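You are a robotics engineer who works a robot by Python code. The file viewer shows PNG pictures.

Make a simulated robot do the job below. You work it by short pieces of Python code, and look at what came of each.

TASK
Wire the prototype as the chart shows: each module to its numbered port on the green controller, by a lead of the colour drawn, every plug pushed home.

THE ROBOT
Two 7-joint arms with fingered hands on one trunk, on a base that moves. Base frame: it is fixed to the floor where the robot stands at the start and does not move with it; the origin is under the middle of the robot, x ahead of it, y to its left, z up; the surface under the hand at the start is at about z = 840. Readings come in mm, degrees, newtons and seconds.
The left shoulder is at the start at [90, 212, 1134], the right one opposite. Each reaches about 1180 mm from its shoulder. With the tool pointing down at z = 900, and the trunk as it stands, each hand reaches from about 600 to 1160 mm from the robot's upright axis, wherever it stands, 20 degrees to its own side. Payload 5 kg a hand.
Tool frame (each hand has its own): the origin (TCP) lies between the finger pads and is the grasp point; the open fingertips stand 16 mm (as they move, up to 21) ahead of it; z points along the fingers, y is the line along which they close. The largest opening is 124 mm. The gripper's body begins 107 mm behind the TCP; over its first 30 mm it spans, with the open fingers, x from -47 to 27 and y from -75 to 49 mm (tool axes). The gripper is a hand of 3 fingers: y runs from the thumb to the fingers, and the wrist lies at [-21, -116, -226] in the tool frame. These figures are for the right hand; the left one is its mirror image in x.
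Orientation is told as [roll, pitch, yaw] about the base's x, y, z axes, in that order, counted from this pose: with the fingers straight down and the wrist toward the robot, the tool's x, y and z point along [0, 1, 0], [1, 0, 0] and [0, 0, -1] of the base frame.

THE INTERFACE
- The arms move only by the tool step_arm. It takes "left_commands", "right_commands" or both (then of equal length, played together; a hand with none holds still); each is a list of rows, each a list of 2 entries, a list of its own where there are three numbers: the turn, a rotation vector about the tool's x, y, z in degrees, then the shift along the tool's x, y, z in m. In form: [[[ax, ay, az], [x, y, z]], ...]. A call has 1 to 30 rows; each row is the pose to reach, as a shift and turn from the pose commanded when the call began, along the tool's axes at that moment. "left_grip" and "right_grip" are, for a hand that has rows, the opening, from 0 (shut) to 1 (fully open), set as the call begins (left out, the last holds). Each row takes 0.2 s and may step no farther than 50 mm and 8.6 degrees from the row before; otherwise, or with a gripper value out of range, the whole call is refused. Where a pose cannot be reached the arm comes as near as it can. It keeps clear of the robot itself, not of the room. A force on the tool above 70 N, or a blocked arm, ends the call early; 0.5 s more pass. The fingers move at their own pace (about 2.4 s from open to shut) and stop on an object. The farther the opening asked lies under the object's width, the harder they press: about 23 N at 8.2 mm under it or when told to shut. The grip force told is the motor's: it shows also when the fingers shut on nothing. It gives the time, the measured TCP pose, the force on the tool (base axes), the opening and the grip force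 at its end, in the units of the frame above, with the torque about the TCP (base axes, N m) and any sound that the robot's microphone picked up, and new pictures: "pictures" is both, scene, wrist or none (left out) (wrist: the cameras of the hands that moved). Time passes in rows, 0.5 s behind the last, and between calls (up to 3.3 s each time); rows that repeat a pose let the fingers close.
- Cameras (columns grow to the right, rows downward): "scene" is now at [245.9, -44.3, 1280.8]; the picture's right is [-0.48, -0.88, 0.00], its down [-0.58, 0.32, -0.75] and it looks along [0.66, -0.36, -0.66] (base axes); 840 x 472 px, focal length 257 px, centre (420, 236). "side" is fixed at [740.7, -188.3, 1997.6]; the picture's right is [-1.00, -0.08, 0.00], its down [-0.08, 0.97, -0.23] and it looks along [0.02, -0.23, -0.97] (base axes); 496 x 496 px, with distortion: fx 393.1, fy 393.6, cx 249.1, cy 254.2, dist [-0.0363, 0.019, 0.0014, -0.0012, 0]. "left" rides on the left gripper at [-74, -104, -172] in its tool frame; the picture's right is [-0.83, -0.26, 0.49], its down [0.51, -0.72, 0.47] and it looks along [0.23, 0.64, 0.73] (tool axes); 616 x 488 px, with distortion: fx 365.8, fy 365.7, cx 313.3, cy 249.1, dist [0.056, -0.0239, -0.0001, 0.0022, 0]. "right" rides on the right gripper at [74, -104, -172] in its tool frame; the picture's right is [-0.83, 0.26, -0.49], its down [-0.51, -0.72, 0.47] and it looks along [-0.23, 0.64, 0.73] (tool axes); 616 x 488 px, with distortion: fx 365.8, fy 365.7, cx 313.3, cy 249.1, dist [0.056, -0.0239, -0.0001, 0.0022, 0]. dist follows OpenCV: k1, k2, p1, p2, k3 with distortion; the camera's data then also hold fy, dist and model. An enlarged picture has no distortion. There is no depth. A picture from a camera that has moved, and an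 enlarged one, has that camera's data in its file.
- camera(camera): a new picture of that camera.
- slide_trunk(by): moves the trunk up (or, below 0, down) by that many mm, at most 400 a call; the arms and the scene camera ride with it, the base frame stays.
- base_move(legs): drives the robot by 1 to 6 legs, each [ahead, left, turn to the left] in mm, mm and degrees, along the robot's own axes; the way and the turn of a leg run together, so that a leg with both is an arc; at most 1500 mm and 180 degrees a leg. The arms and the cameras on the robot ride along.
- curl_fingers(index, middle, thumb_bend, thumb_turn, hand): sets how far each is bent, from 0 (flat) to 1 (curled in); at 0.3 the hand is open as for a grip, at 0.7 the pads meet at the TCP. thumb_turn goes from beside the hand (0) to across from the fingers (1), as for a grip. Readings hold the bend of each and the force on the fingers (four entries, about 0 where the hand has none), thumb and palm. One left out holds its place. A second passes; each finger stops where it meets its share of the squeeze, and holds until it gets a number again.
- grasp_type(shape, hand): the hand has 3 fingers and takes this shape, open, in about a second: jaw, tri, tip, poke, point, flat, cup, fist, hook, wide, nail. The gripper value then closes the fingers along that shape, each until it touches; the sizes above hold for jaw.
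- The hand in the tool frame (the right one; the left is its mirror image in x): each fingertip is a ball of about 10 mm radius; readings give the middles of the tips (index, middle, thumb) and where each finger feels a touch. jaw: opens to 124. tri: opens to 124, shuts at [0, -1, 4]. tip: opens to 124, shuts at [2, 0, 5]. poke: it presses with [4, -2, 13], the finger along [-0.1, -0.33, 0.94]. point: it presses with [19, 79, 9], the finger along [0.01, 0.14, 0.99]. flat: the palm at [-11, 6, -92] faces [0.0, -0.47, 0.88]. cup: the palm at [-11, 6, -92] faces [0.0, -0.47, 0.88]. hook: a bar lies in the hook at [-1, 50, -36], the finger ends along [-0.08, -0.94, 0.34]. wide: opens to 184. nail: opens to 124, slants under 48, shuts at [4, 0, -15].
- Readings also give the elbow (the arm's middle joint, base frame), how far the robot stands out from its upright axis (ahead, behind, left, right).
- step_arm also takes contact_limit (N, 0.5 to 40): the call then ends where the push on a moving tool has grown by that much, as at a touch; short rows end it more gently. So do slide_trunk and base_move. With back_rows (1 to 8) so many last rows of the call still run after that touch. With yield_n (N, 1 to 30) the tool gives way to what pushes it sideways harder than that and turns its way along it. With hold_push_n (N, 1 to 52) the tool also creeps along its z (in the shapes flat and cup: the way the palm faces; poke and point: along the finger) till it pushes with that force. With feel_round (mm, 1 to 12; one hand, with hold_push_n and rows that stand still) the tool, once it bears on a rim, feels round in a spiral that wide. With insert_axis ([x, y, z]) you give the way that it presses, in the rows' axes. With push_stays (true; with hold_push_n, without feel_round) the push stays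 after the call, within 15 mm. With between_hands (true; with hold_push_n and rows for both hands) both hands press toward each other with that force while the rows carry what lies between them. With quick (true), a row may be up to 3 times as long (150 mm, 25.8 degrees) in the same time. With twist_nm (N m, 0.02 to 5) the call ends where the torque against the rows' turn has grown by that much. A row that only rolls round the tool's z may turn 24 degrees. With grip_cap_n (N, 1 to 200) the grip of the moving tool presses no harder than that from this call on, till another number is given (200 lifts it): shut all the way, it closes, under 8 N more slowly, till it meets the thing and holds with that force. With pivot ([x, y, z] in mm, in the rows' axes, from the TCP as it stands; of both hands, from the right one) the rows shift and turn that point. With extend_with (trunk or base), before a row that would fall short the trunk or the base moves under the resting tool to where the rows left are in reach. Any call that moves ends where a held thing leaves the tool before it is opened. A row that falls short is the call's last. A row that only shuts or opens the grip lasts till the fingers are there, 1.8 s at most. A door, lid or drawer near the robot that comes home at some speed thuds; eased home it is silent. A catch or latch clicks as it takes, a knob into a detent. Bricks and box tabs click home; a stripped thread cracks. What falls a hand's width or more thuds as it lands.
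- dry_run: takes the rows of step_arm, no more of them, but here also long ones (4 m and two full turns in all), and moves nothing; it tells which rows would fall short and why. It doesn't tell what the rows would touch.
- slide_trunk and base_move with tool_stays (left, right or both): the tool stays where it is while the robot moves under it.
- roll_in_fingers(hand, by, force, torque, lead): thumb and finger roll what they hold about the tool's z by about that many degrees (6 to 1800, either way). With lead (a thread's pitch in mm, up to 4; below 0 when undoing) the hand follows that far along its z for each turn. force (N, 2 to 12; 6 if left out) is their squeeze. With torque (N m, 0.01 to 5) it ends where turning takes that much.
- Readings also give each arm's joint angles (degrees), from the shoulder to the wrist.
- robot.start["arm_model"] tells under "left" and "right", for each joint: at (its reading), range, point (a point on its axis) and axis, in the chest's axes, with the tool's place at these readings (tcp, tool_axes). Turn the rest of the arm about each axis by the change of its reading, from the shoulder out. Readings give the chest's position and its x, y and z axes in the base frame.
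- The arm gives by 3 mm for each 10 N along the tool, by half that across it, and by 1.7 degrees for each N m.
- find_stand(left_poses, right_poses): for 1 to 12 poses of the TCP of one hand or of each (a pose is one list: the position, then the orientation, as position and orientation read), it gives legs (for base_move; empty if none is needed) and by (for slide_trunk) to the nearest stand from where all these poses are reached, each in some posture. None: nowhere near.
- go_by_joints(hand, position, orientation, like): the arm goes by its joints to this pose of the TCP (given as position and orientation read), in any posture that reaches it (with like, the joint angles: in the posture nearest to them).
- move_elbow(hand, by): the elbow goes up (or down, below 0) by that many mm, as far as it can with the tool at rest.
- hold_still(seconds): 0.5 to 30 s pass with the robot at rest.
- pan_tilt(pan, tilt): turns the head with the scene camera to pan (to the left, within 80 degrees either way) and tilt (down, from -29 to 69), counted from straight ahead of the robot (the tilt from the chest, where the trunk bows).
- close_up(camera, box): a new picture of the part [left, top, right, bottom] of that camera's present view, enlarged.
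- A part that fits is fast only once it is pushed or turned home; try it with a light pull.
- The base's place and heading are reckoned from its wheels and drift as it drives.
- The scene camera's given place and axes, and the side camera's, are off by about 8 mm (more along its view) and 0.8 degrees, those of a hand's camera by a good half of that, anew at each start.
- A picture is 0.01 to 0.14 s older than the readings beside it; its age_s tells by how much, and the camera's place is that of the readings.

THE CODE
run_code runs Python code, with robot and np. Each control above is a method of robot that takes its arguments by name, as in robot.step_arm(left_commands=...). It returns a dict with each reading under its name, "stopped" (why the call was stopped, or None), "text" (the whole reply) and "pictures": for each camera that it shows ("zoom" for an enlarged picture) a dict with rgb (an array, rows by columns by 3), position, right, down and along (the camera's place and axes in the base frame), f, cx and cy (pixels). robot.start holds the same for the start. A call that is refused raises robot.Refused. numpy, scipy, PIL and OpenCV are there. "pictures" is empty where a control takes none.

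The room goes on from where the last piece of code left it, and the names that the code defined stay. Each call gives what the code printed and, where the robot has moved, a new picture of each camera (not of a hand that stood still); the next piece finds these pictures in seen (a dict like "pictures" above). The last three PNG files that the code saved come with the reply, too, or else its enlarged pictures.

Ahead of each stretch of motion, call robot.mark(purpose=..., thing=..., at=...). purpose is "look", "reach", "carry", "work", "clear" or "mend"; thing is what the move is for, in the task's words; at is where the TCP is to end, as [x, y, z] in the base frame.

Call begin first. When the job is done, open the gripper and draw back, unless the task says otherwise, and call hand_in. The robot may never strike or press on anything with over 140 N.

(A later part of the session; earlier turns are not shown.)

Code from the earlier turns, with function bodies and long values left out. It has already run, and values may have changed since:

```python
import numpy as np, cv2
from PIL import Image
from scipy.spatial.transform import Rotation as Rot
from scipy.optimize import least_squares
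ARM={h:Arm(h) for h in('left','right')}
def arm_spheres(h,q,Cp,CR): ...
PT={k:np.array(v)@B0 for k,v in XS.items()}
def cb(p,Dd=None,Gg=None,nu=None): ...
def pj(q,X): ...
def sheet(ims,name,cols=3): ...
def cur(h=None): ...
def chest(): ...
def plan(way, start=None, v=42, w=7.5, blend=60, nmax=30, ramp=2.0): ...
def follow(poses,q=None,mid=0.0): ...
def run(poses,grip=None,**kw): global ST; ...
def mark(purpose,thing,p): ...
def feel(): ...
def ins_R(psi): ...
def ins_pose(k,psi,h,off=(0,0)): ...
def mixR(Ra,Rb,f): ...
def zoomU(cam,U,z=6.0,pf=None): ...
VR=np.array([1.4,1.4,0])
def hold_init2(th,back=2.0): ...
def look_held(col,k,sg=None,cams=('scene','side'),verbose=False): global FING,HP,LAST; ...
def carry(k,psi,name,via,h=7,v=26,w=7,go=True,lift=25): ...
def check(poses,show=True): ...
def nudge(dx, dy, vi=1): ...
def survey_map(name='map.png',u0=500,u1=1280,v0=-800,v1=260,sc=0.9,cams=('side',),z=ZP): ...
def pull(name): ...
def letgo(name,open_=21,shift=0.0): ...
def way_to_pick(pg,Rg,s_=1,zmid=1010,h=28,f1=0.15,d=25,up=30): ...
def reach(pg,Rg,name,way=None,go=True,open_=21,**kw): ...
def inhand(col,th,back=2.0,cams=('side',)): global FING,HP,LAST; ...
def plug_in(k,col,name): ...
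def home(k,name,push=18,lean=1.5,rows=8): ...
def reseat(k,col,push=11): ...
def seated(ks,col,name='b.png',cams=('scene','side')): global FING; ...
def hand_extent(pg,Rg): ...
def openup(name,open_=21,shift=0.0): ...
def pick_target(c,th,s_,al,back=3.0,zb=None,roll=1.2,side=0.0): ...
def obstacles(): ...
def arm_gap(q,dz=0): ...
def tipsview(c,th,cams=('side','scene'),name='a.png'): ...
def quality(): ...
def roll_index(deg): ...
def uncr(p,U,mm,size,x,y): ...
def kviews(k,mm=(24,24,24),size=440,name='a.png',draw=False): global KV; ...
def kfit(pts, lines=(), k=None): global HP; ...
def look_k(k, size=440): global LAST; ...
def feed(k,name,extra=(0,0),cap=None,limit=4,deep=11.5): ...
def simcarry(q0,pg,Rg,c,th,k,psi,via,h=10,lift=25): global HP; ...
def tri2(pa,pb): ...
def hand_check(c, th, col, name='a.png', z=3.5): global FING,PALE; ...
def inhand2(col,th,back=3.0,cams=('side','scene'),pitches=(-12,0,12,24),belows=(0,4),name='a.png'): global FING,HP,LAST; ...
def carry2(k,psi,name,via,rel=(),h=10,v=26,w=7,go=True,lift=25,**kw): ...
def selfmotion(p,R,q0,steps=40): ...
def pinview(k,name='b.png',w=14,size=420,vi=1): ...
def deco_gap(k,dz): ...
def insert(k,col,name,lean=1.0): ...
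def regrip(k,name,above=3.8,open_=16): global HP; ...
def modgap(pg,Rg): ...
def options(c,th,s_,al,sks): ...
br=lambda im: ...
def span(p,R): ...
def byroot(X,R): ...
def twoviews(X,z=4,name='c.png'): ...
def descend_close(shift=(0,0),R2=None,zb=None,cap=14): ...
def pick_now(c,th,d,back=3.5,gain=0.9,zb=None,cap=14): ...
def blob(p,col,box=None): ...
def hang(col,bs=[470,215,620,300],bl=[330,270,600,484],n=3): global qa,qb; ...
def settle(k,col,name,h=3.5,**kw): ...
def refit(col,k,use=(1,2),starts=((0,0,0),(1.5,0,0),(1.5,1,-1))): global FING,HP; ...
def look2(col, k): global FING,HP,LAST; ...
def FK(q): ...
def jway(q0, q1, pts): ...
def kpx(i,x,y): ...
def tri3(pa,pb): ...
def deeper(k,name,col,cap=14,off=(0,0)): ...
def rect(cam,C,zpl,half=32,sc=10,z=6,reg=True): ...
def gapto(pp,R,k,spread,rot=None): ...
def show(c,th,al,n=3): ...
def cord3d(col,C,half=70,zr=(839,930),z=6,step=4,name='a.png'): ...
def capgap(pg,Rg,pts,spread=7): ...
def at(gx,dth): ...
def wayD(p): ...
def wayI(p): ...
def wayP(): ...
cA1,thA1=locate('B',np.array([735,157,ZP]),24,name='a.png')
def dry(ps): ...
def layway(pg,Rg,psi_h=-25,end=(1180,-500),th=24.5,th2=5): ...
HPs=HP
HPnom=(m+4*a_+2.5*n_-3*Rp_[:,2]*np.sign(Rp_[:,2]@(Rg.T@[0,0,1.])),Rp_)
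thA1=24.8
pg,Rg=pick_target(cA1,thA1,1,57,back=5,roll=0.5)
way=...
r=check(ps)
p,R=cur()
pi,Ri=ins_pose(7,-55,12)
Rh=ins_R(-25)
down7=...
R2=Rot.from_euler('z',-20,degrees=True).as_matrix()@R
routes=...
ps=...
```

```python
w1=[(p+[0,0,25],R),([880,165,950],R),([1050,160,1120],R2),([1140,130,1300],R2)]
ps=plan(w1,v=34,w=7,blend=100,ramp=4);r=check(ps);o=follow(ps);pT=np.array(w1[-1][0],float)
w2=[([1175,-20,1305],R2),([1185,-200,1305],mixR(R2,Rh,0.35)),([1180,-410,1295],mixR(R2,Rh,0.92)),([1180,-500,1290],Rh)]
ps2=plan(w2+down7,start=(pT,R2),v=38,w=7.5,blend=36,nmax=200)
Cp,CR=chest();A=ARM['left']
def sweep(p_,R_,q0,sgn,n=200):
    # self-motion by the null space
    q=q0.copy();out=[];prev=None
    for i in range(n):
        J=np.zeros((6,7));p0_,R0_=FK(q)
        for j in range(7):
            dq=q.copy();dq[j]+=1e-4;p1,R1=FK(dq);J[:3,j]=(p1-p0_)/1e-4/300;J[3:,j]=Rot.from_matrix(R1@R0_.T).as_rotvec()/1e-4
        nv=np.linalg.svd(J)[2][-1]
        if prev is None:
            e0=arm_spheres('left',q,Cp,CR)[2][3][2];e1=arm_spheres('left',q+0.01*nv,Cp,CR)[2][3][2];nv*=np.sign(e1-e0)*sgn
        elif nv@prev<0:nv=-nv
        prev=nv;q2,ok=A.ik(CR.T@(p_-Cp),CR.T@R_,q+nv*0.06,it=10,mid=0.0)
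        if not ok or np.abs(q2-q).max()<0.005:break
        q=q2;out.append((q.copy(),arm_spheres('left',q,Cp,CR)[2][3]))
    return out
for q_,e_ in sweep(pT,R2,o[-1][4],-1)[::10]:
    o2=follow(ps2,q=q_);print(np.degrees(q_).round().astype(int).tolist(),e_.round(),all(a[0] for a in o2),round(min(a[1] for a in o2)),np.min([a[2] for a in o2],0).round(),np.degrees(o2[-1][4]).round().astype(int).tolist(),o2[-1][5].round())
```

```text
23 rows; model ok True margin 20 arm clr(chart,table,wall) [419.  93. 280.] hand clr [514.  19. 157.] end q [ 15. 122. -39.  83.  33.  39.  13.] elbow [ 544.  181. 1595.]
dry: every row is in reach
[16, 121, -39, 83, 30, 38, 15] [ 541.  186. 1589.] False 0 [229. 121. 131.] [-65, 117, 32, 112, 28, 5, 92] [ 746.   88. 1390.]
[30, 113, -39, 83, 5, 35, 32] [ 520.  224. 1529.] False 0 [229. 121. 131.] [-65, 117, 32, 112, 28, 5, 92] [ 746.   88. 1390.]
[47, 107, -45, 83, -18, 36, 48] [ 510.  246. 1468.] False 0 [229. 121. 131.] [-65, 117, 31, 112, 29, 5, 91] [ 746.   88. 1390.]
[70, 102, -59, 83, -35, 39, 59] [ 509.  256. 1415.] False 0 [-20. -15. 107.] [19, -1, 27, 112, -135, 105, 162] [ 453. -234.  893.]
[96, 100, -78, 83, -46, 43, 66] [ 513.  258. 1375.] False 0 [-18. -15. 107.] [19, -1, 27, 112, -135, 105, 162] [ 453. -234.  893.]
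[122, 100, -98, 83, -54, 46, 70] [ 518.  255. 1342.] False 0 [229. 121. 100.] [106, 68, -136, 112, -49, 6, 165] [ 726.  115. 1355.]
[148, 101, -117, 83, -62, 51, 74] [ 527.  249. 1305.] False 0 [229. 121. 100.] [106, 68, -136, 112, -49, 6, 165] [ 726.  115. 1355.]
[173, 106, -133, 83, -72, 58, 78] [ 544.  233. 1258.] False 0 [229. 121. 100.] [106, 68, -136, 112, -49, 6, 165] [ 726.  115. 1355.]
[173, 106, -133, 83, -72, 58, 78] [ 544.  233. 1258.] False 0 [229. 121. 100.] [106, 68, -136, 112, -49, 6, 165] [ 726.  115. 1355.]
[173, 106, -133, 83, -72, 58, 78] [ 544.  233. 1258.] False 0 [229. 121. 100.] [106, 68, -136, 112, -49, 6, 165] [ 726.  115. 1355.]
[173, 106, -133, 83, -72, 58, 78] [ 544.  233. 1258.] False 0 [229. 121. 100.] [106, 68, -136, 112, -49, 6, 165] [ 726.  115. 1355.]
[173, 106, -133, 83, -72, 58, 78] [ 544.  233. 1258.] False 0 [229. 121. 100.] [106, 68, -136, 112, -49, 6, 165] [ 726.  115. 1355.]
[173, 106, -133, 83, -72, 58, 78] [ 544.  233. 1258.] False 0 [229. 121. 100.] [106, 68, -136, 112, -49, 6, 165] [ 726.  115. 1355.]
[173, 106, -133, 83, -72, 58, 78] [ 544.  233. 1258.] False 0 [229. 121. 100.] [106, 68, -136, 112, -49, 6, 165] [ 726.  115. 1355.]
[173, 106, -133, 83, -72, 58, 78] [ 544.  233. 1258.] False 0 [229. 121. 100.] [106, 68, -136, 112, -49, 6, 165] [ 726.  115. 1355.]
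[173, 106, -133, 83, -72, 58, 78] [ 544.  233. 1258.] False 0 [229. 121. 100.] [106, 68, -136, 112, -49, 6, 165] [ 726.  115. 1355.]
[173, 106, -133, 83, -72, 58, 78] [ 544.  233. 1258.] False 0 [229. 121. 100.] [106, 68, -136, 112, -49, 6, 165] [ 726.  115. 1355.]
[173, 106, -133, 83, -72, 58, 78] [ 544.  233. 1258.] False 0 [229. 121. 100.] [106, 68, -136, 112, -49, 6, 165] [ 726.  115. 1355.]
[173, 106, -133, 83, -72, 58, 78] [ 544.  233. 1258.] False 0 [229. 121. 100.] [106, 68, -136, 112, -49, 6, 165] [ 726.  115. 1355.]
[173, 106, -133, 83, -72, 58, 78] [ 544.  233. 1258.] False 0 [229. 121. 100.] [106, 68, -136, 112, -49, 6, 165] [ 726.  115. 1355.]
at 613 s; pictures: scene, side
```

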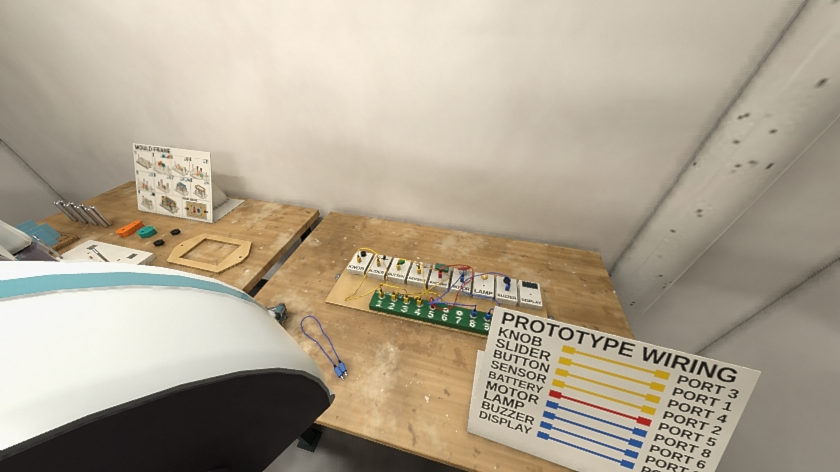

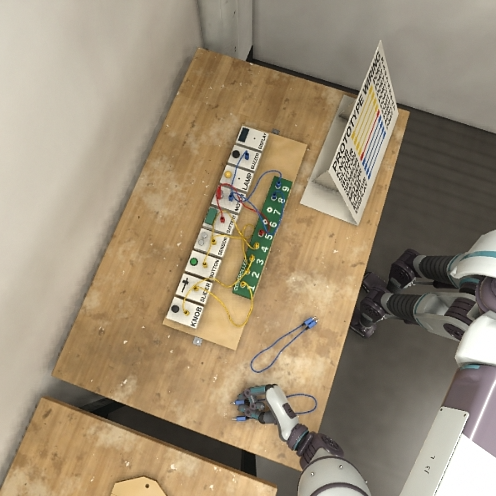

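```python
def marg(o): 
    Q=np.array([a[4] for a in o]);return np.degrees(np.minimum(Q-A.lim[:,0],A.lim[:,1]-Q).min(0)).round().astype(int).tolist()
res=[]
for th2 in(5,-30):
    R2=Rot.from_euler('z',th2-24.8,degrees=True).as_matrix()@R
    for pT in([1140,130,1300],[1160,30,1300]):
        pT=np.array(pT,float);w1=[(p+[0,0,25],R),([880,165,950],R),([1050,160,1120],R2),([1130,140,1280],R2),(pT,R2)]
        o=follow(plan(w1,v=34,w=7,blend=100,ramp=4));sw=sweep(pT,R2,o[-1][4],-1,n=110)
        print('th2',th2,pT,'start',np.degrees(o[-1][4]).round().astype(int).tolist(),[(np.degrees(a[0]).round().astype(int).tolist(),round(a[1][2])) for a in sw[40::22]])
        for q_,e_ in sw[50::20]:
            for psi_h in(-25,-45):
                Rh=ins_R(psi_h);w2=[([1175,-60,1305],R2),([1185,-220,1305],mixR(R2,Rh,0.3)),([1180,-410,1295],mixR(R2,Rh,0.9)),([1180,-500,1290],Rh),([1180,-500,1245],Rh),([1070,-470,1150],mixR(Rh,Ri,0.3)),([930,-430,1060],mixR(Rh,Ri,0.7)),(pi+[0,0,85],Ri),(pi-[0,0,26],Ri)]
                o2=follow(plan(w2,start=(pT,R2),v=38,w=7.5,blend=36,nmax=200),q=q_)
                print('    elbow',round(e_[2]),'psi',psi_h,all(a[0] for a in o2),marg(o2),np.degrees(o2[-1][4]).round().astype(int).tolist())
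```

```text
th2 5 [1140.  130. 1300.] start [15, 122, -39, 83, 33, 38, 13] [([95, 100, -77, 83, -46, 43, 66], 1376), ([153, 102, -121, 83, -64, 52, 75], 1297), ([173, 106, -133, 83, -73, 58, 78], 1257), ([173, 106, -133, 83, -73, 58, 78], 1257)]
    elbow 1342 psi -25 False [49, 13, 49, 25, 0, 0, 0] [19, -1, 27, 112, -135, 105, 162]
    elbow 1342 psi -45 False [37, 47, 0, 27, 79, 63, 0] [106, 68, -136, 112, -49, 6, 165]
    elbow 1257 psi -25 False [0, 42, 0, 27, 83, 59, 0] [106, 68, -136, 112, -49, 6, 165]
    elbow 1257 psi -45 False [0, 42, 0, 27, 89, 59, 0] [106, 68, -136, 112, -49, 6, 165]
    elbow 1257 psi -25 False [0, 42, 0, 27, 83, 59, 0] [106, 68, -136, 112, -49, 6, 165]
    elbow 1257 psi -45 False [0, 42, 0, 27, 89, 59, 0] [106, 68, -136, 112, -49, 6, 165]
th2 5 [1160.   30. 1300.] start [10, 122, -29, 90, 34, 27, 13] [([71, 97, -55, 90, -53, 33, 78], 1396), ([127, 96, -104, 90, -64, 39, 84], 1349), ([173, 100, -142, 90, -74, 46, 88], 1293), ([173, 100, -142, 90, -74, 46, 88], 1293)]
    elbow 1372 psi -25 False [70, 12, 70, 25, 0, 0, 0] [19, -1, 27, 112, -135, 105, 162]
    elbow 1372 psi -45 False [37, 52, 0, 27, 74, 57, 0] [106, 68, -136, 112, -49, 6, 165]
    elbow 1330 psi -25 False [19, 51, 0, 27, 76, 75, 0] [106, 68, -136, 112, -49, 6, 165]
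    elbow 1330 psi -45 False [23, 51, 0, 27, 85, 69, 0] [106, 68, -136, 112, -49, 6, 165]
    elbow 1293 psi -25 False [0, 48, 0, 27, 83, 70, 0] [106, 68, -136, 112, -49, 6, 165]
    elbow 1293 psi -45 False [0, 48, 0, 27, 89, 70, 0] [106, 68, -136, 112, -49, 6, 165]
th2 -30 [1140.  130. 1300.] start [58, 79, -17, 49, -49, 94, 41] [([64, 57, 30, 49, -99, 117, 48], 1240), ([62, 59, 27, 49, -95, 115, 48], 1242), ([63, 58, 28, 49, -97, 116, 48], 1241), ([64, 57, 30, 49, -99, 117, 48], 1240)]
    elbow 1242 psi -25 False [85, 13, 113, 25, 0, 0, 0] [19, -1, 27, 112, -135, 105, 162]
    elbow 1242 psi -45 False [85, 19, 117, 25, 4, 0, 0] [19, -1, 27, 112, -135, 105, 162]
    elbow 1240 psi -25 False [85, 13, 113, 25, 0, 0, 0] [19, -1, 27, 112, -135, 105, 162]
    elbow 1240 psi -45 False [85, 18, 116, 25, 3, 0, 0] [19, -1, 27, 112, -135, 105, 162]
    elbow 1241 psi -25 False [85, 13, 113, 25, 0, 0, 0] [19, -1, 27, 112, -135, 105, 162]
    elbow 1241 psi -45 False [85, 18, 116, 25, 2, 0, 0] [19, -1, 27, 112, -135, 105, 162]
th2 -30 [1160.   30. 1300.] start [54, 78, -18, 62, -48, 83, 48] [([63, 48, 32, 62, -102, 115, 56], 1195), ([63, 48, 32, 62, -102, 115, 56], 1195), ([63, 48, 32, 62, -102, 115, 56], 1195), ([63, 48, 32, 62, -102, 115, 56], 1195)]
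    elbow 1195 psi -25 False [85, 13, 114, 25, 1, 0, 0] [19, -1, 27, 112, -135, 105, 162]
    elbow 1195 psi -45 False [85, 18, 115, 25, 2, 0, 0] [19, -1, 27, 112, -135, 105, 162]
    elbow 1195 psi -25 False [85, 13, 114, 25, 1, 0, 0] [19, -1, 27, 112, -135, 105, 162]
    elbow 1195 psi -45 False [85, 18, 115, 25, 2, 0, 0] [19, -1, 27, 112, -135, 105, 162]
    elbow 1195 psi -25 False [85, 13, 114, 25, 1, 0, 0] [19, -1, 27, 112, -135, 105, 162]
    elbow 1195 psi -45 False [85, 18, 115, 25, 2, 0, 0] [19, -1, 27, 112, -135, 105, 162]
at 613 s; pictures: none, as the robot has not moved
```

```python
yaw=lambda a:Rot.from_euler('z',a,degrees=True).as_matrix()
R2=yaw(-30-24.8)@R;Rh=yaw(-48-24.8)@R
wUP=[(p+[0,0,25],R),([880,165,950],mixR(R,R2,0.15)),([1050,160,1120],mixR(R,R2,0.7)),([1140,130,1300],R2),([1190,-60,1305],R2),([1200,-300,1300],Rh),([1200,-545,1295],Rh)]
for psi in(-75,-85,-92):
    pi,Ri=ins_pose(7,psi,12)
    wDN=[([1200,-545,1250],Rh),([1140,-480,1180],mixR(Rh,Ri,0.3)),([1040,-440,1110],mixR(Rh,Ri,0.7)),([920,-405,1050],mixR(Rh,Ri,0.97)),(pi+[5,0,75],Ri),(pi,Ri),(pi-[0,0,26],Ri)]
    full_=[(np.array(a,float),b) for a,b in wUP+wDN];print(psi,dry(full_))
    ps=plan(full_,v=38,w=7.5,blend=36,nmax=200);o=follow(ps,mid=0);print(all(a[0] for a in o),marg(o),np.min([a[2] for a in o],0).round(),np.min([a[3] for a in o],0).round(),min(arm_gap(a[4])[0] for a in o),[np.degrees(a[4]).round().astype(int).tolist() for a in o[12::6]+o[-1:]],o[-1][5].round())
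```

```text
-75 every row is in reach
True [9, 2, 21, 28, 71, 31, 81] [253.  99.  59.] [183.  15.  59.] 104 [[29, 107, -57, 76, 18, 59, 2], [-15, 102, 15, 55, -7, 80, 26], [-30, 114, 23, 67, 4, 64, 24], [-45, 130, 34, 65, 14, 63, 19], [-54, 143, 40, 64, 20, 51, 20], [-45, 141, 23, 80, 26, 43, 54], [-41, 145, 9, 93, 34, 41, 84], [-51, 137, 10, 106, 40, 30, 81], [-57, 137, 13, 103, 40, 29, 78]] [ 805.  -43. 1463.]
-85 every row is in reach
True [8, 0, 21, 28, 71, 32, 81] [253.  99.  59.] [174.  15.  59.] 99 [[29, 107, -56, 76, 18, 59, 2], [-14, 103, 12, 55, -5, 79, 25], [-30, 115, 22, 67, 6, 65, 23], [-44, 131, 33, 65, 16, 63, 19], [-53, 143, 38, 65, 22, 51, 20], [-45, 145, 20, 78, 25, 48, 56], [-43, 147, 8, 92, 30, 48, 88], [-57, 142, 11, 99, 33, 37, 81], [-58, 142, 12, 99, 33, 37, 81]] [ 815.  -81. 1466.]
-92 every row is in reach
True [7, 0, 21, 28, 71, 32, 80] [254.  99.  59.] [167.  15.  59.] 99 [[29, 107, -57, 76, 18, 59, 2], [-15, 102, 15, 55, -7, 79, 26], [-30, 114, 23, 67, 5, 64, 24], [-45, 131, 34, 65, 14, 63, 19], [-53, 143, 39, 64, 20, 51, 20], [-45, 145, 21, 76, 22, 51, 56], [-45, 147, 11, 89, 23, 52, 89], [-58, 143, 13, 96, 26, 41, 84], [-59, 143, 13, 95, 26, 41, 84]] [ 820.  -95. 1461.]
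at 613 s; pictures: scene, side
```

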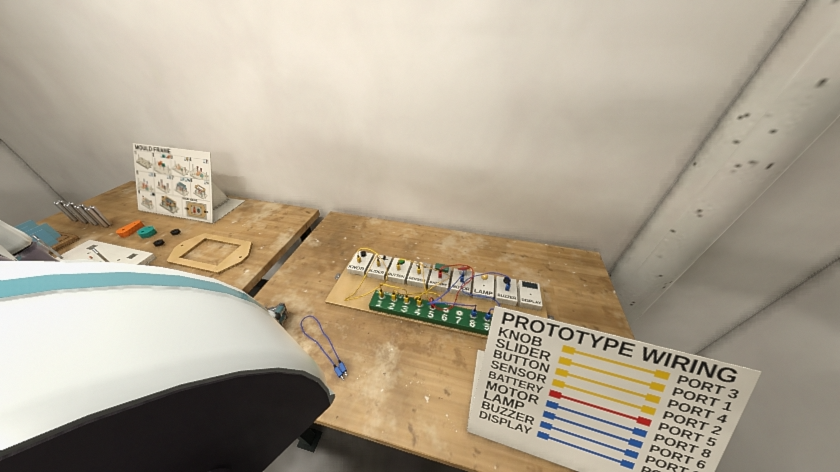

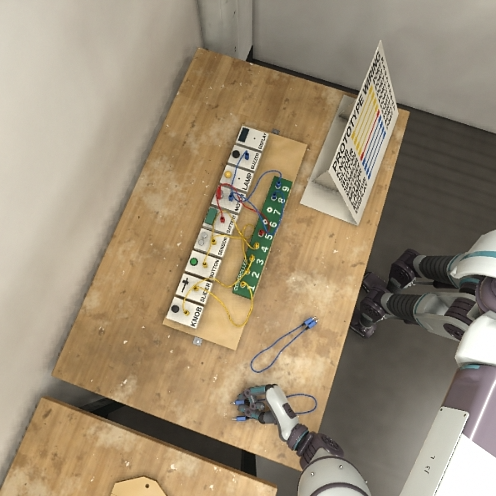

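```python
pi,Ri=ins_pose(7,-85,12)
wDN=[([1200,-545,1250],Rh),([1140,-480,1180],mixR(Rh,Ri,0.3)),([1040,-440,1110],mixR(Rh,Ri,0.7)),([920,-405,1050],mixR(Rh,Ri,0.97)),(pi+[5,0,75],Ri),(pi,Ri),(pi-[0,0,26],Ri)]
for f1,z1,u2,z2 in((0.0,950,1050,1120),(0.5,950,1050,1120),(0.5,920,1080,1020),(0.8,920,1080,1020),(0.3,920,1100,1000)):
    wUP=[(p+[0,0,25],R),([880,165,z1],mixR(R,R2,f1)),([u2,160,z2],R2),([1135,140,1290],R2),([1185,-60,1305],R2),([1200,-300,1300],Rh),([1200,-545,1295],Rh)]
    full_=[(np.array(a,float),b) for a,b in wUP+wDN];ps=plan(full_,v=38,w=7.5,blend=80,nmax=200)
    for mid in(0,0.01):
        o=follow(ps,mid=mid);print(f1,z1,u2,z2,mid,all(a[0] for a in o),marg(o),np.min([a[2] for a in o],0).round(),min(arm_gap(a[4])[0] for a in o),[np.degrees(a[4]).round().astype(int).tolist() for a in (o[12],o[20],o[36],o[-1])],o[-1][5].round())
    print('   ',dry(full_))
```

```text
0.0 950 1050 1120 0 True [90, 34, 21, 28, 70, 24, 11] [262.  99.  59.] 99 [[31, 101, -55, 67, 7, 73, 3], [55, 77, -17, 62, -49, 83, 48], [78, 37, -38, 64, -73, 71, 64], [46, 61, -54, 99, -69, 57, 154]] [ 679.  103. 1165.]
0.0 950 1050 1120 0.01 True [87, 34, 22, 28, 69, 23, 15] [265.  99.  59.] 99 [[25, 102, -51, 67, 10, 74, 1], [54, 76, -15, 62, -50, 84, 49], [81, 39, -45, 64, -68, 68, 63], [62, 64, -75, 99, -60, 49, 149]] [ 706.  104. 1219.]
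    every row is in reach
0.5 950 1050 1120 0 True [88, 36, 21, 29, 71, 25, 12] [263.  99.  59.] 99 [[37, 98, -53, 63, 0, 77, 8], [59, 78, -25, 63, -47, 81, 48], [79, 39, -42, 65, -70, 69, 65], [51, 62, -61, 99, -66, 54, 153]] [ 689.  105. 1184.]
0.5 950 1050 1120 0.01 True [87, 36, 22, 29, 70, 24, 15] [265.  99.  59.] 99 [[30, 99, -49, 63, 2, 77, 6], [57, 77, -19, 63, -49, 82, 49], [81, 40, -46, 65, -66, 67, 64], [63, 64, -76, 99, -59, 49, 149]] [ 708.  104. 1222.]
    every row is in reach
0.5 920 1080 1020 0 True [81, 37, 21, 29, 71, 27, 18] [265.  99.  59.] 99 [[53, 88, -65, 53, -8, 80, 8], [75, 83, -49, 59, -36, 81, 41], [88, 42, -58, 63, -57, 64, 58], [70, 65, -85, 99, -55, 46, 147]] [ 718.  101. 1243.]
0.5 920 1080 1020 0.01 True [83, 38, 22, 29, 70, 26, 17] [265.  99.  59.] 99 [[46, 88, -57, 53, -9, 80, 9], [69, 83, -41, 59, -38, 82, 42], [87, 41, -55, 63, -59, 65, 59], [69, 65, -85, 99, -55, 47, 147]] [ 717.  101. 1242.]
    every row is in reach
0.8 920 1080 1020 0 True [80, 37, 21, 29, 71, 27, 18] [265.  99.  59.] 99 [[52, 88, -71, 54, -2, 78, 2], [77, 84, -52, 54, -34, 85, 38], [90, 46, -59, 64, -53, 65, 57], [72, 65, -89, 99, -53, 45, 146]] [ 721.  100. 1250.]
0.8 920 1080 1020 0.01 True [82, 38, 22, 29, 70, 26, 18] [265.  99.  59.] 99 [[44, 88, -63, 54, -3, 78, 3], [70, 84, -43, 54, -37, 86, 38], [88, 45, -54, 64, -57, 67, 58], [70, 65, -85, 99, -55, 46, 147]] [ 718.  101. 1243.]
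    every row is in reach
0.3 920 1100 1000 0 True [80, 37, 21, 29, 71, 27, 19] [265.  99.  59.] 99 [[55, 83, -66, 46, -9, 82, 7], [78, 84, -53, 56, -35, 84, 39], [90, 45, -60, 64, -53, 65, 57], [73, 65, -89, 99, -53, 45, 146]] [ 722.   99. 1252.]
0.3 920 1100 1000 0.01 True [82, 38, 22, 29, 70, 27, 18] [265.  99.  59.] 99 [[49, 83, -58, 46, -11, 82, 8], [71, 84, -45, 56, -36, 84, 39], [88, 44, -56, 64, -57, 66, 58], [70, 65, -86, 99, -55, 46, 146]] [ 719.  101. 1245.]
    every row is in reach
at 613 s; pictures: scene, side
```

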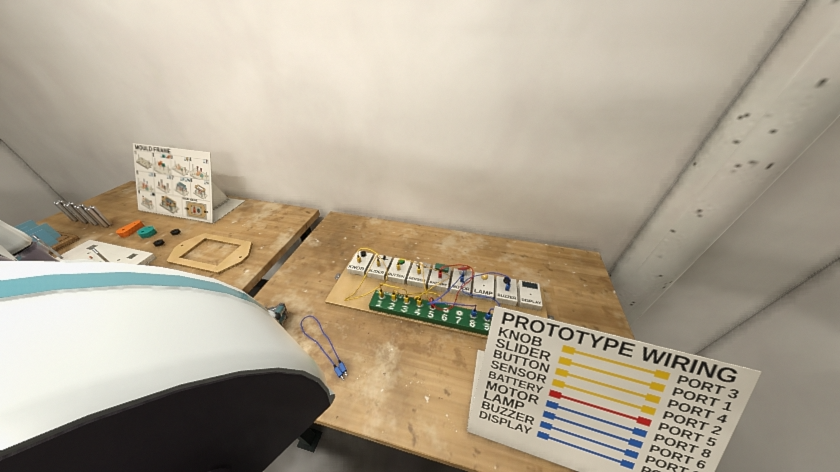

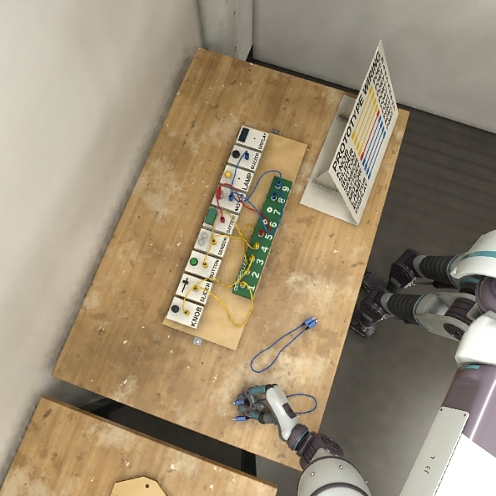

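```python
w1=[(p+[0,0,25],R),([880,165,930],mixR(R,R2,0.5)),([1070,160,1050],R2),([1135,140,1295],R2)]
ps=plan(w1,v=34,w=7,blend=90,ramp=5);r=check(ps)
if 'every row is in reach' in r['text']:
    mark('carry','blue lead to port 7, its far plug laid behind the modules',pi);run(ps);feel()
```

```text
25 rows; model ok True margin 20 arm clr(chart,table,wall) [419.  93. 190.] hand clr [514.  18. 149.] end q [ 71.  84. -41.  49. -38.  91.  37.] elbow [ 628.  201. 1347.]
dry: every row is in reach
t 618.4 stop:  | tcp [1135.6  142.4 1293.8] F [-0.5  0.2 -0.2] w 5.7 gf 6.8 | q [71, 83, -42, 48, -38, 91, 36] elbow [ 631.  203. 1348.]
tips [[-2.6, 12.3, 6.0], [11.8, -3.5, -70.9], [1.3, -14.8, 3.4]] z [np.float64(1289.3), np.float64(1291.9)] forces [6.0, 0.0, 0.1, 0.0, 6.0, 0.0] touch [[-2.5, 5.9, 4.5], None, [-0.2, -6.0, 4.3]]
at 619 s; pictures: scene, left, side
```

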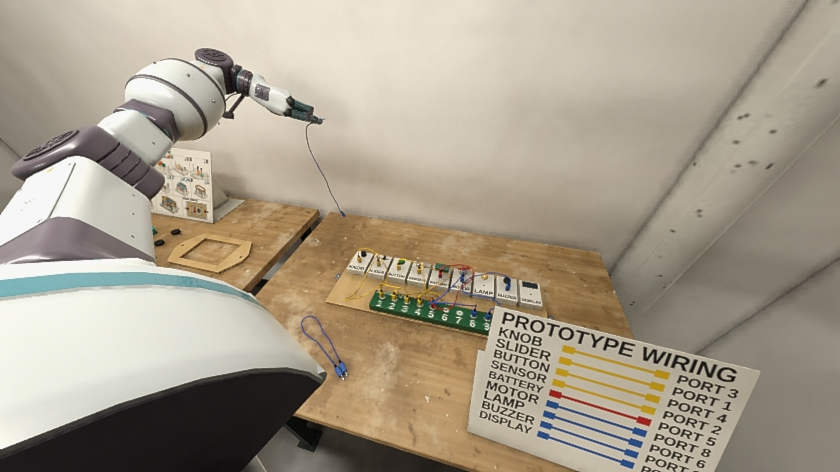

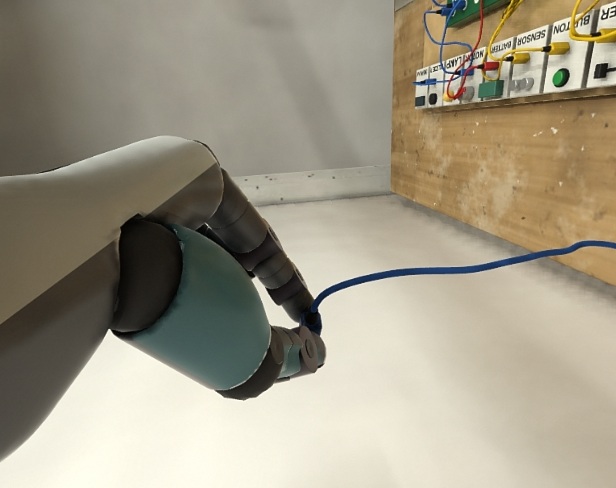

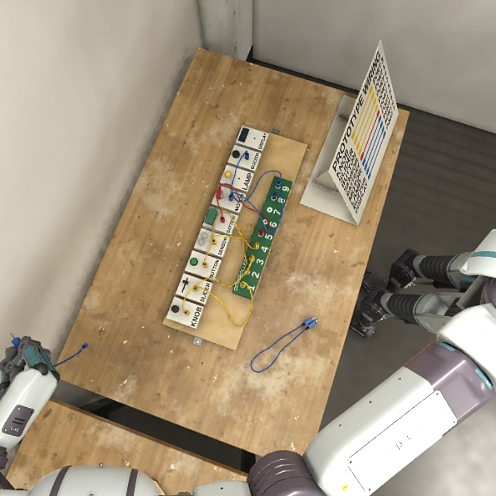

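```python
def hang2(col,X0,n=3,z=5,show=True):
    out=[]
    for i in range(n):
        a=zoomU('scene',np.array(X0,float),z=z);b=zoomU('side',np.array(X0,float),z=z);qa,qb=cb(a),cb(b)
        ba,bb=blob(a,col)[0],blob(b,col)[0]
        s=least_squares(lambda X:np.r_[pj(qa,X)[0][0]-ba,pj(qb,X)[0][0]-bb],np.array(X0,float));print(s.x.round(0),s.fun.round(0),'from tcp',(s.x-cur()[0]).round(0));out.append(s.x)
    if show: sheet([Image.fromarray(a['rgb']),Image.fromarray(b['rgb'])],'c.png',2)
    return np.array(out)
H=hang2('B',[1170,150,890],n=4,z=4)
```

```text
[1406.  290.  680.] [ 63. -26.  14.  39.] from tcp [ 271.  148. -614.]
[1408.  292.  675.] [ 65. -27.  14.  40.] from tcp [ 272.  150. -619.]
[1410.  293.  671.] [ 67. -28.  15.  41.] from tcp [ 274.  151. -623.]
[1410.  294.  669.] [ 67. -28.  15.  42.] from tcp [ 274.  152. -624.]
at 624 s; pictures: c.png
```

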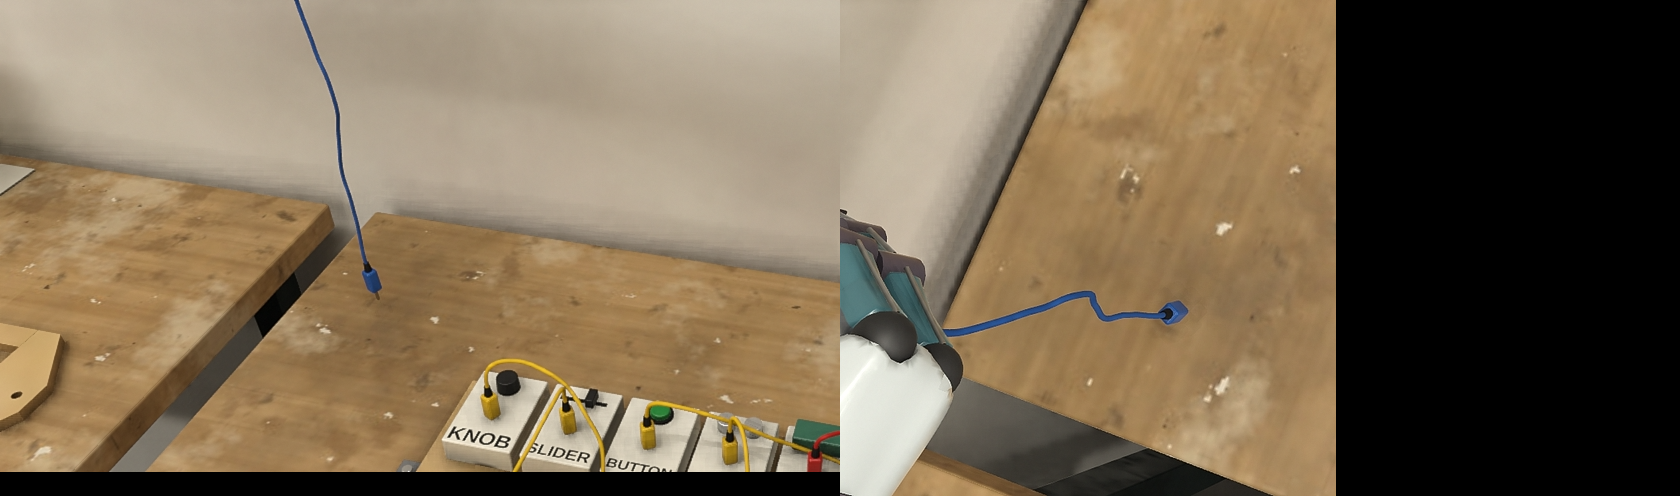

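```python
def blobB(p,near=None,rad=150):
    A_=p['rgb'].astype(int);m=(A_[...,2]-A_[...,0]>25)&(A_[...,2]>A_[...,1]*1.25)
    d=cv2.distanceTransform(m.astype(np.uint8),cv2.DIST_L2,3)
    if near is not None:
        Y_,X_=np.mgrid[:d.shape[0],:d.shape[1]];d=d*(np.hypot(X_-near[0],Y_-near[1])<rad)
    y,x=np.unravel_index(d.argmax(),d.shape);return np.array([x,y],float)
def hang2(X0,n=2,z=5,rad=120):
    out=[];X0=np.array(X0,float)
    for i in range(n):
        a=zoomU('scene',X0,z=z);b=zoomU('side',X0,z=z);qa,qb=cb(a),cb(b)
        ba,bb=blobB(a,pj(qa,X0)[0][0],rad),blobB(b,pj(qb,X0)[0][0],rad)
        s=least_squares(lambda X:np.r_[pj(qa,X)[0][0]-ba,pj(qb,X)[0][0]-bb],X0);print(s.x.round(0),s.fun.round(0),'from tcp',(s.x-cur()[0]).round(0));out.append(s.x)
    sheet([Image.fromarray(a['rgb']),Image.fromarray(b['rgb'])],'c.png',2);return np.array(out)
H=hang2([1090,165,890],n=2)
```

```text
[1094.  169.  889.] [ 1. -1.  0.  1.] from tcp [ -41.   26. -404.]
[1094.  169.  889.] [ 1. -1.  0.  1.] from tcp [ -41.   26. -404.]
at 624 s; pictures: c.png
```

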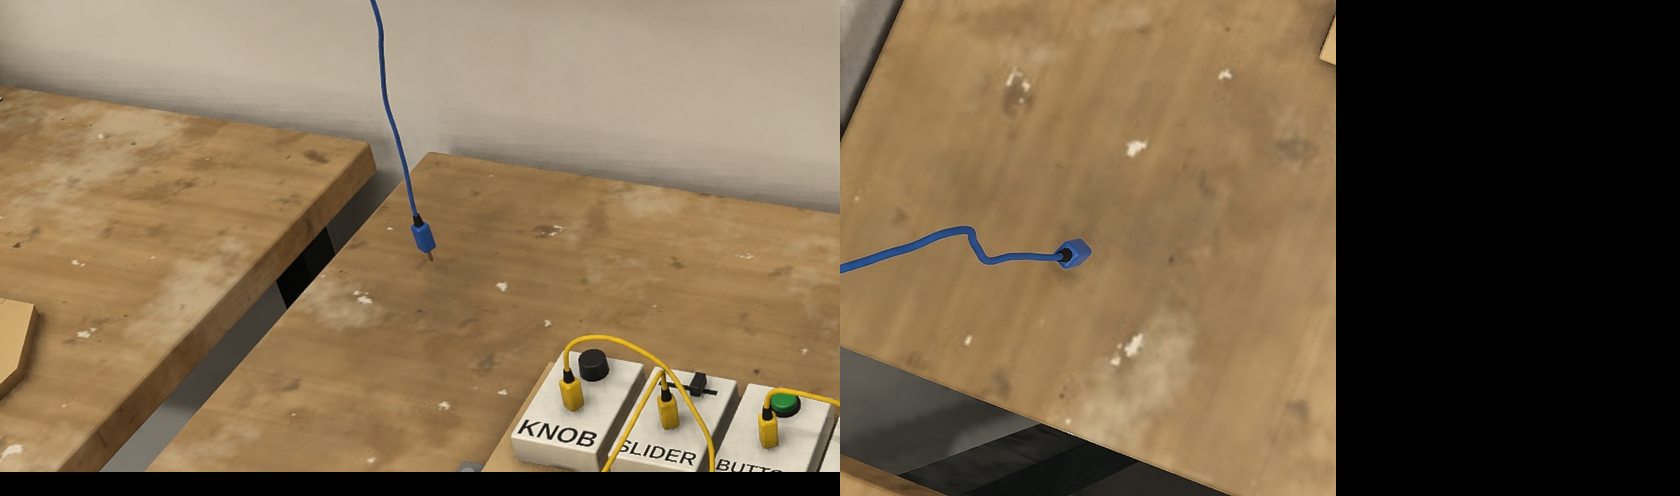

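```python
p,R=cur()
w2=[([1185,-60,1305],R2),([1196,-300,1302],Rh),([1196,-480,1295],Rh),([1196,-542,1269],Rh)]
ps=plan(w2,v=32,w=7,blend=80,ramp=6.2);r=check(ps)
if 'every row is in reach' in r['text']:
    run(ps);H=hang2([1165,-505,866],n=2)
```

```text
28 rows; model ok True margin 24 arm clr(chart,table,wall) [310. 315.  63.] hand clr [450. 431.  63.] end q [ 85.  41. -53.  64. -61.  65.  59.] elbow [ 819.  -82. 1280.]
dry: every row is in reach
t 629.9 stop:  | tcp [1194.6 -543.6 1267.4] F [0.2 0.4 0.2] w 6.3 gf 6.0 | q [84, 41, -52, 64, -61, 65, 60] elbow [ 820.  -83. 1280.]
[1174. -544.  858.] [ 4. -2. -0.  3.] from tcp [ -20.   -1. -409.]
[1174. -544.  858.] [ 4. -2. -0.  4.] from tcp [ -20.   -1. -409.]
at 630 s; pictures: scene, left, side, c.png
```

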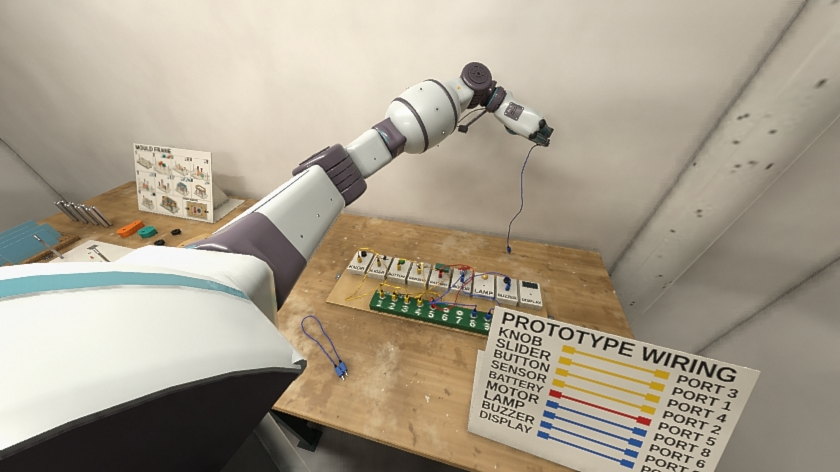

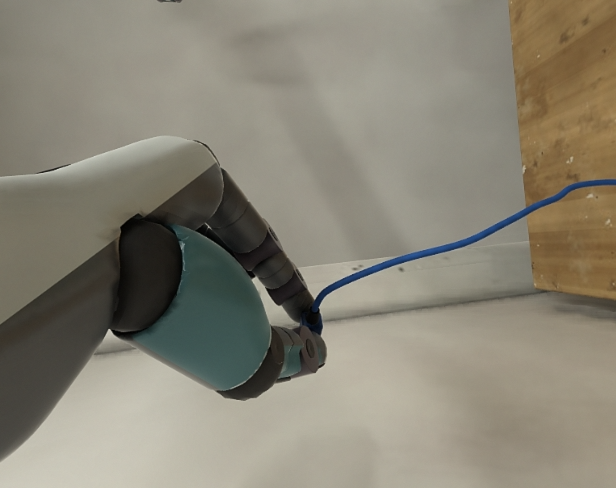

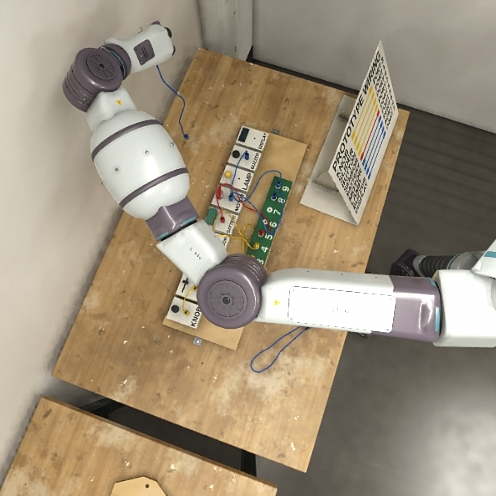

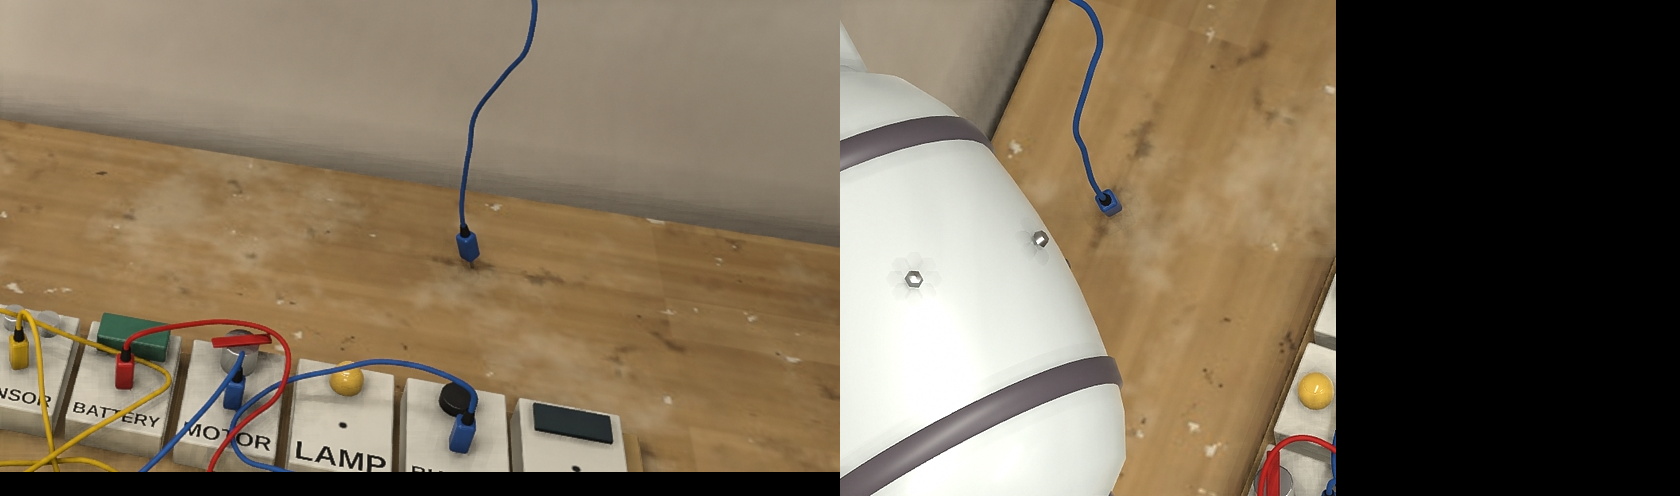

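```python
p,R=cur();pi,Ri=ins_pose(7,-85,12);pi=pi-VR
w3=[([1145,-485,1190],mixR(R,Ri,0.28)),([1050,-450,1115],mixR(R,Ri,0.68)),([930,-420,1050],mixR(R,Ri,0.97)),(pi+[14,-4,72],Ri)]
ps=plan(w3,v=24,w=6.5,blend=60,ramp=3);r=check(ps+[(pi,Ri)])
if 'every row is in reach' in r['text']:
    run(ps);feel();twoviews(PT[7]+[40,-20,30],z=4,name='b.png');twoviews([1130,-520,850],z=5,name='c.png')
```

```text
25 rows; model ok True margin 15 arm clr(chart,table,wall) [263. 147.  67.] hand clr [184.  41.  67.] end q [ 65.  65. -77. 100. -59.  50. 151.] elbow [ 708.  109. 1236.]
dry: every row is in reach
t 635.3 stop:  | tcp [ 857.3 -390.   994.7] F [-1.5  0.5 -1. ] w 5.5 gf 6.9 | q [71, 67, -75, 102, -58, 54, 156] elbow [ 712.  112. 1262.]
tips [[-4.1, 13.4, 6.0], [11.8, -3.5, -70.9], [0.4, -14.8, 3.0]] z [np.float64(992.1), np.float64(991.7)] forces [6.0, 0.0, 0.0, 0.1, 6.1, 0.0] touch [[-2.2, 6.0, 5.4], None, [-1.3, -5.8, 4.3]]
at 635 s; pictures: scene, left, side, b.png, c.png
```

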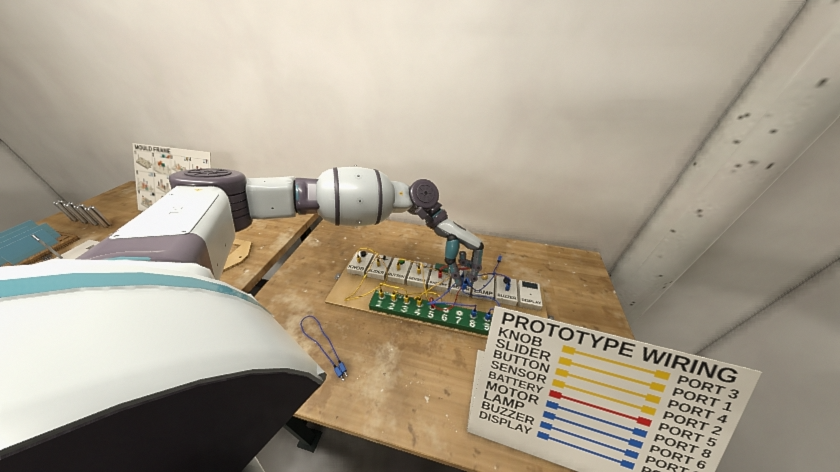

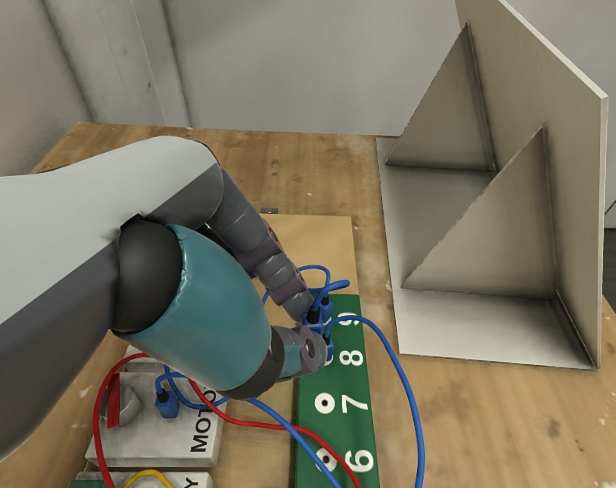

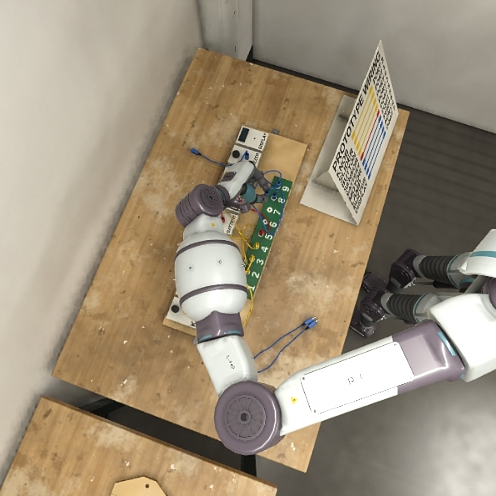

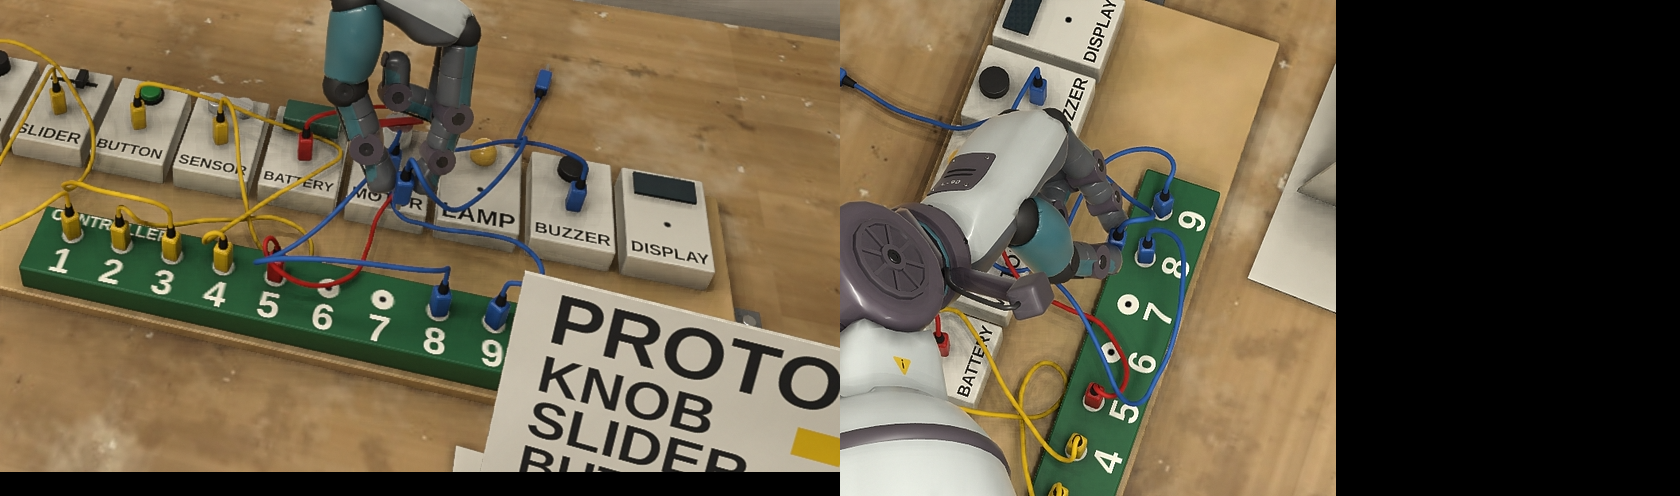

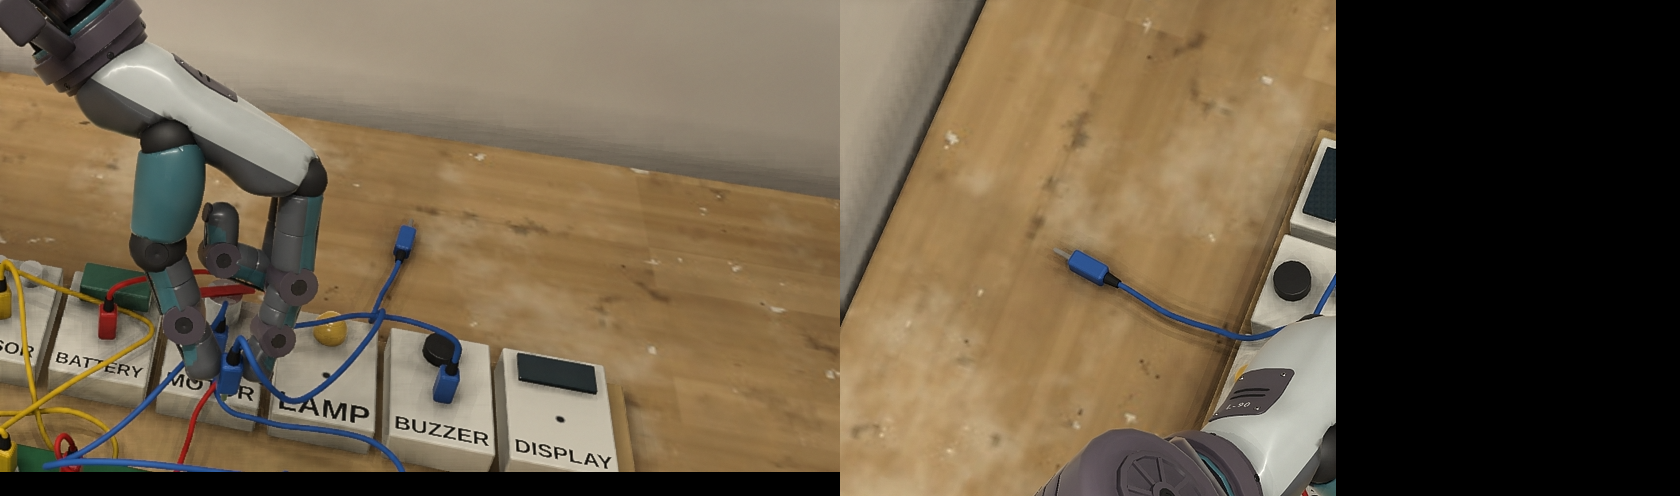

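```python
p,R=cur();ps=plan([(pi+[4,0,28],Ri),(pi,Ri)],v=16,blend=20,ramp=2.5);run(ps,contact_limit=None) if False else run(ps)
tip=look_held('B',7);pinview(7,name='c.png');twoviews(PT[7]+[110,-40,10],z=3.5,name='b.png')
```

```text
t 637.3 stop:  | tcp [ 841.  -391.7  926.2] F [ 0.9  0.7 -0.1] w 6.3 gf 6.2 | q [66, 66, -77, 101, -59, 49, 152] elbow [ 709.  113. 1235.]
fit change [-0.9 -1.9  0.3 -2.7  4.3  1.2] | tip-socket [ 0.24 -1.41 15.17] | tilt u,v deg [ 4.6 -1. ] | rel pinch [4.9 1.2 4. ] | vis-read [ 0.5  0.7 -0.1]
px per mm 15.1
at 637 s; pictures: scene, left, side, a.png, c.png, b.png
```

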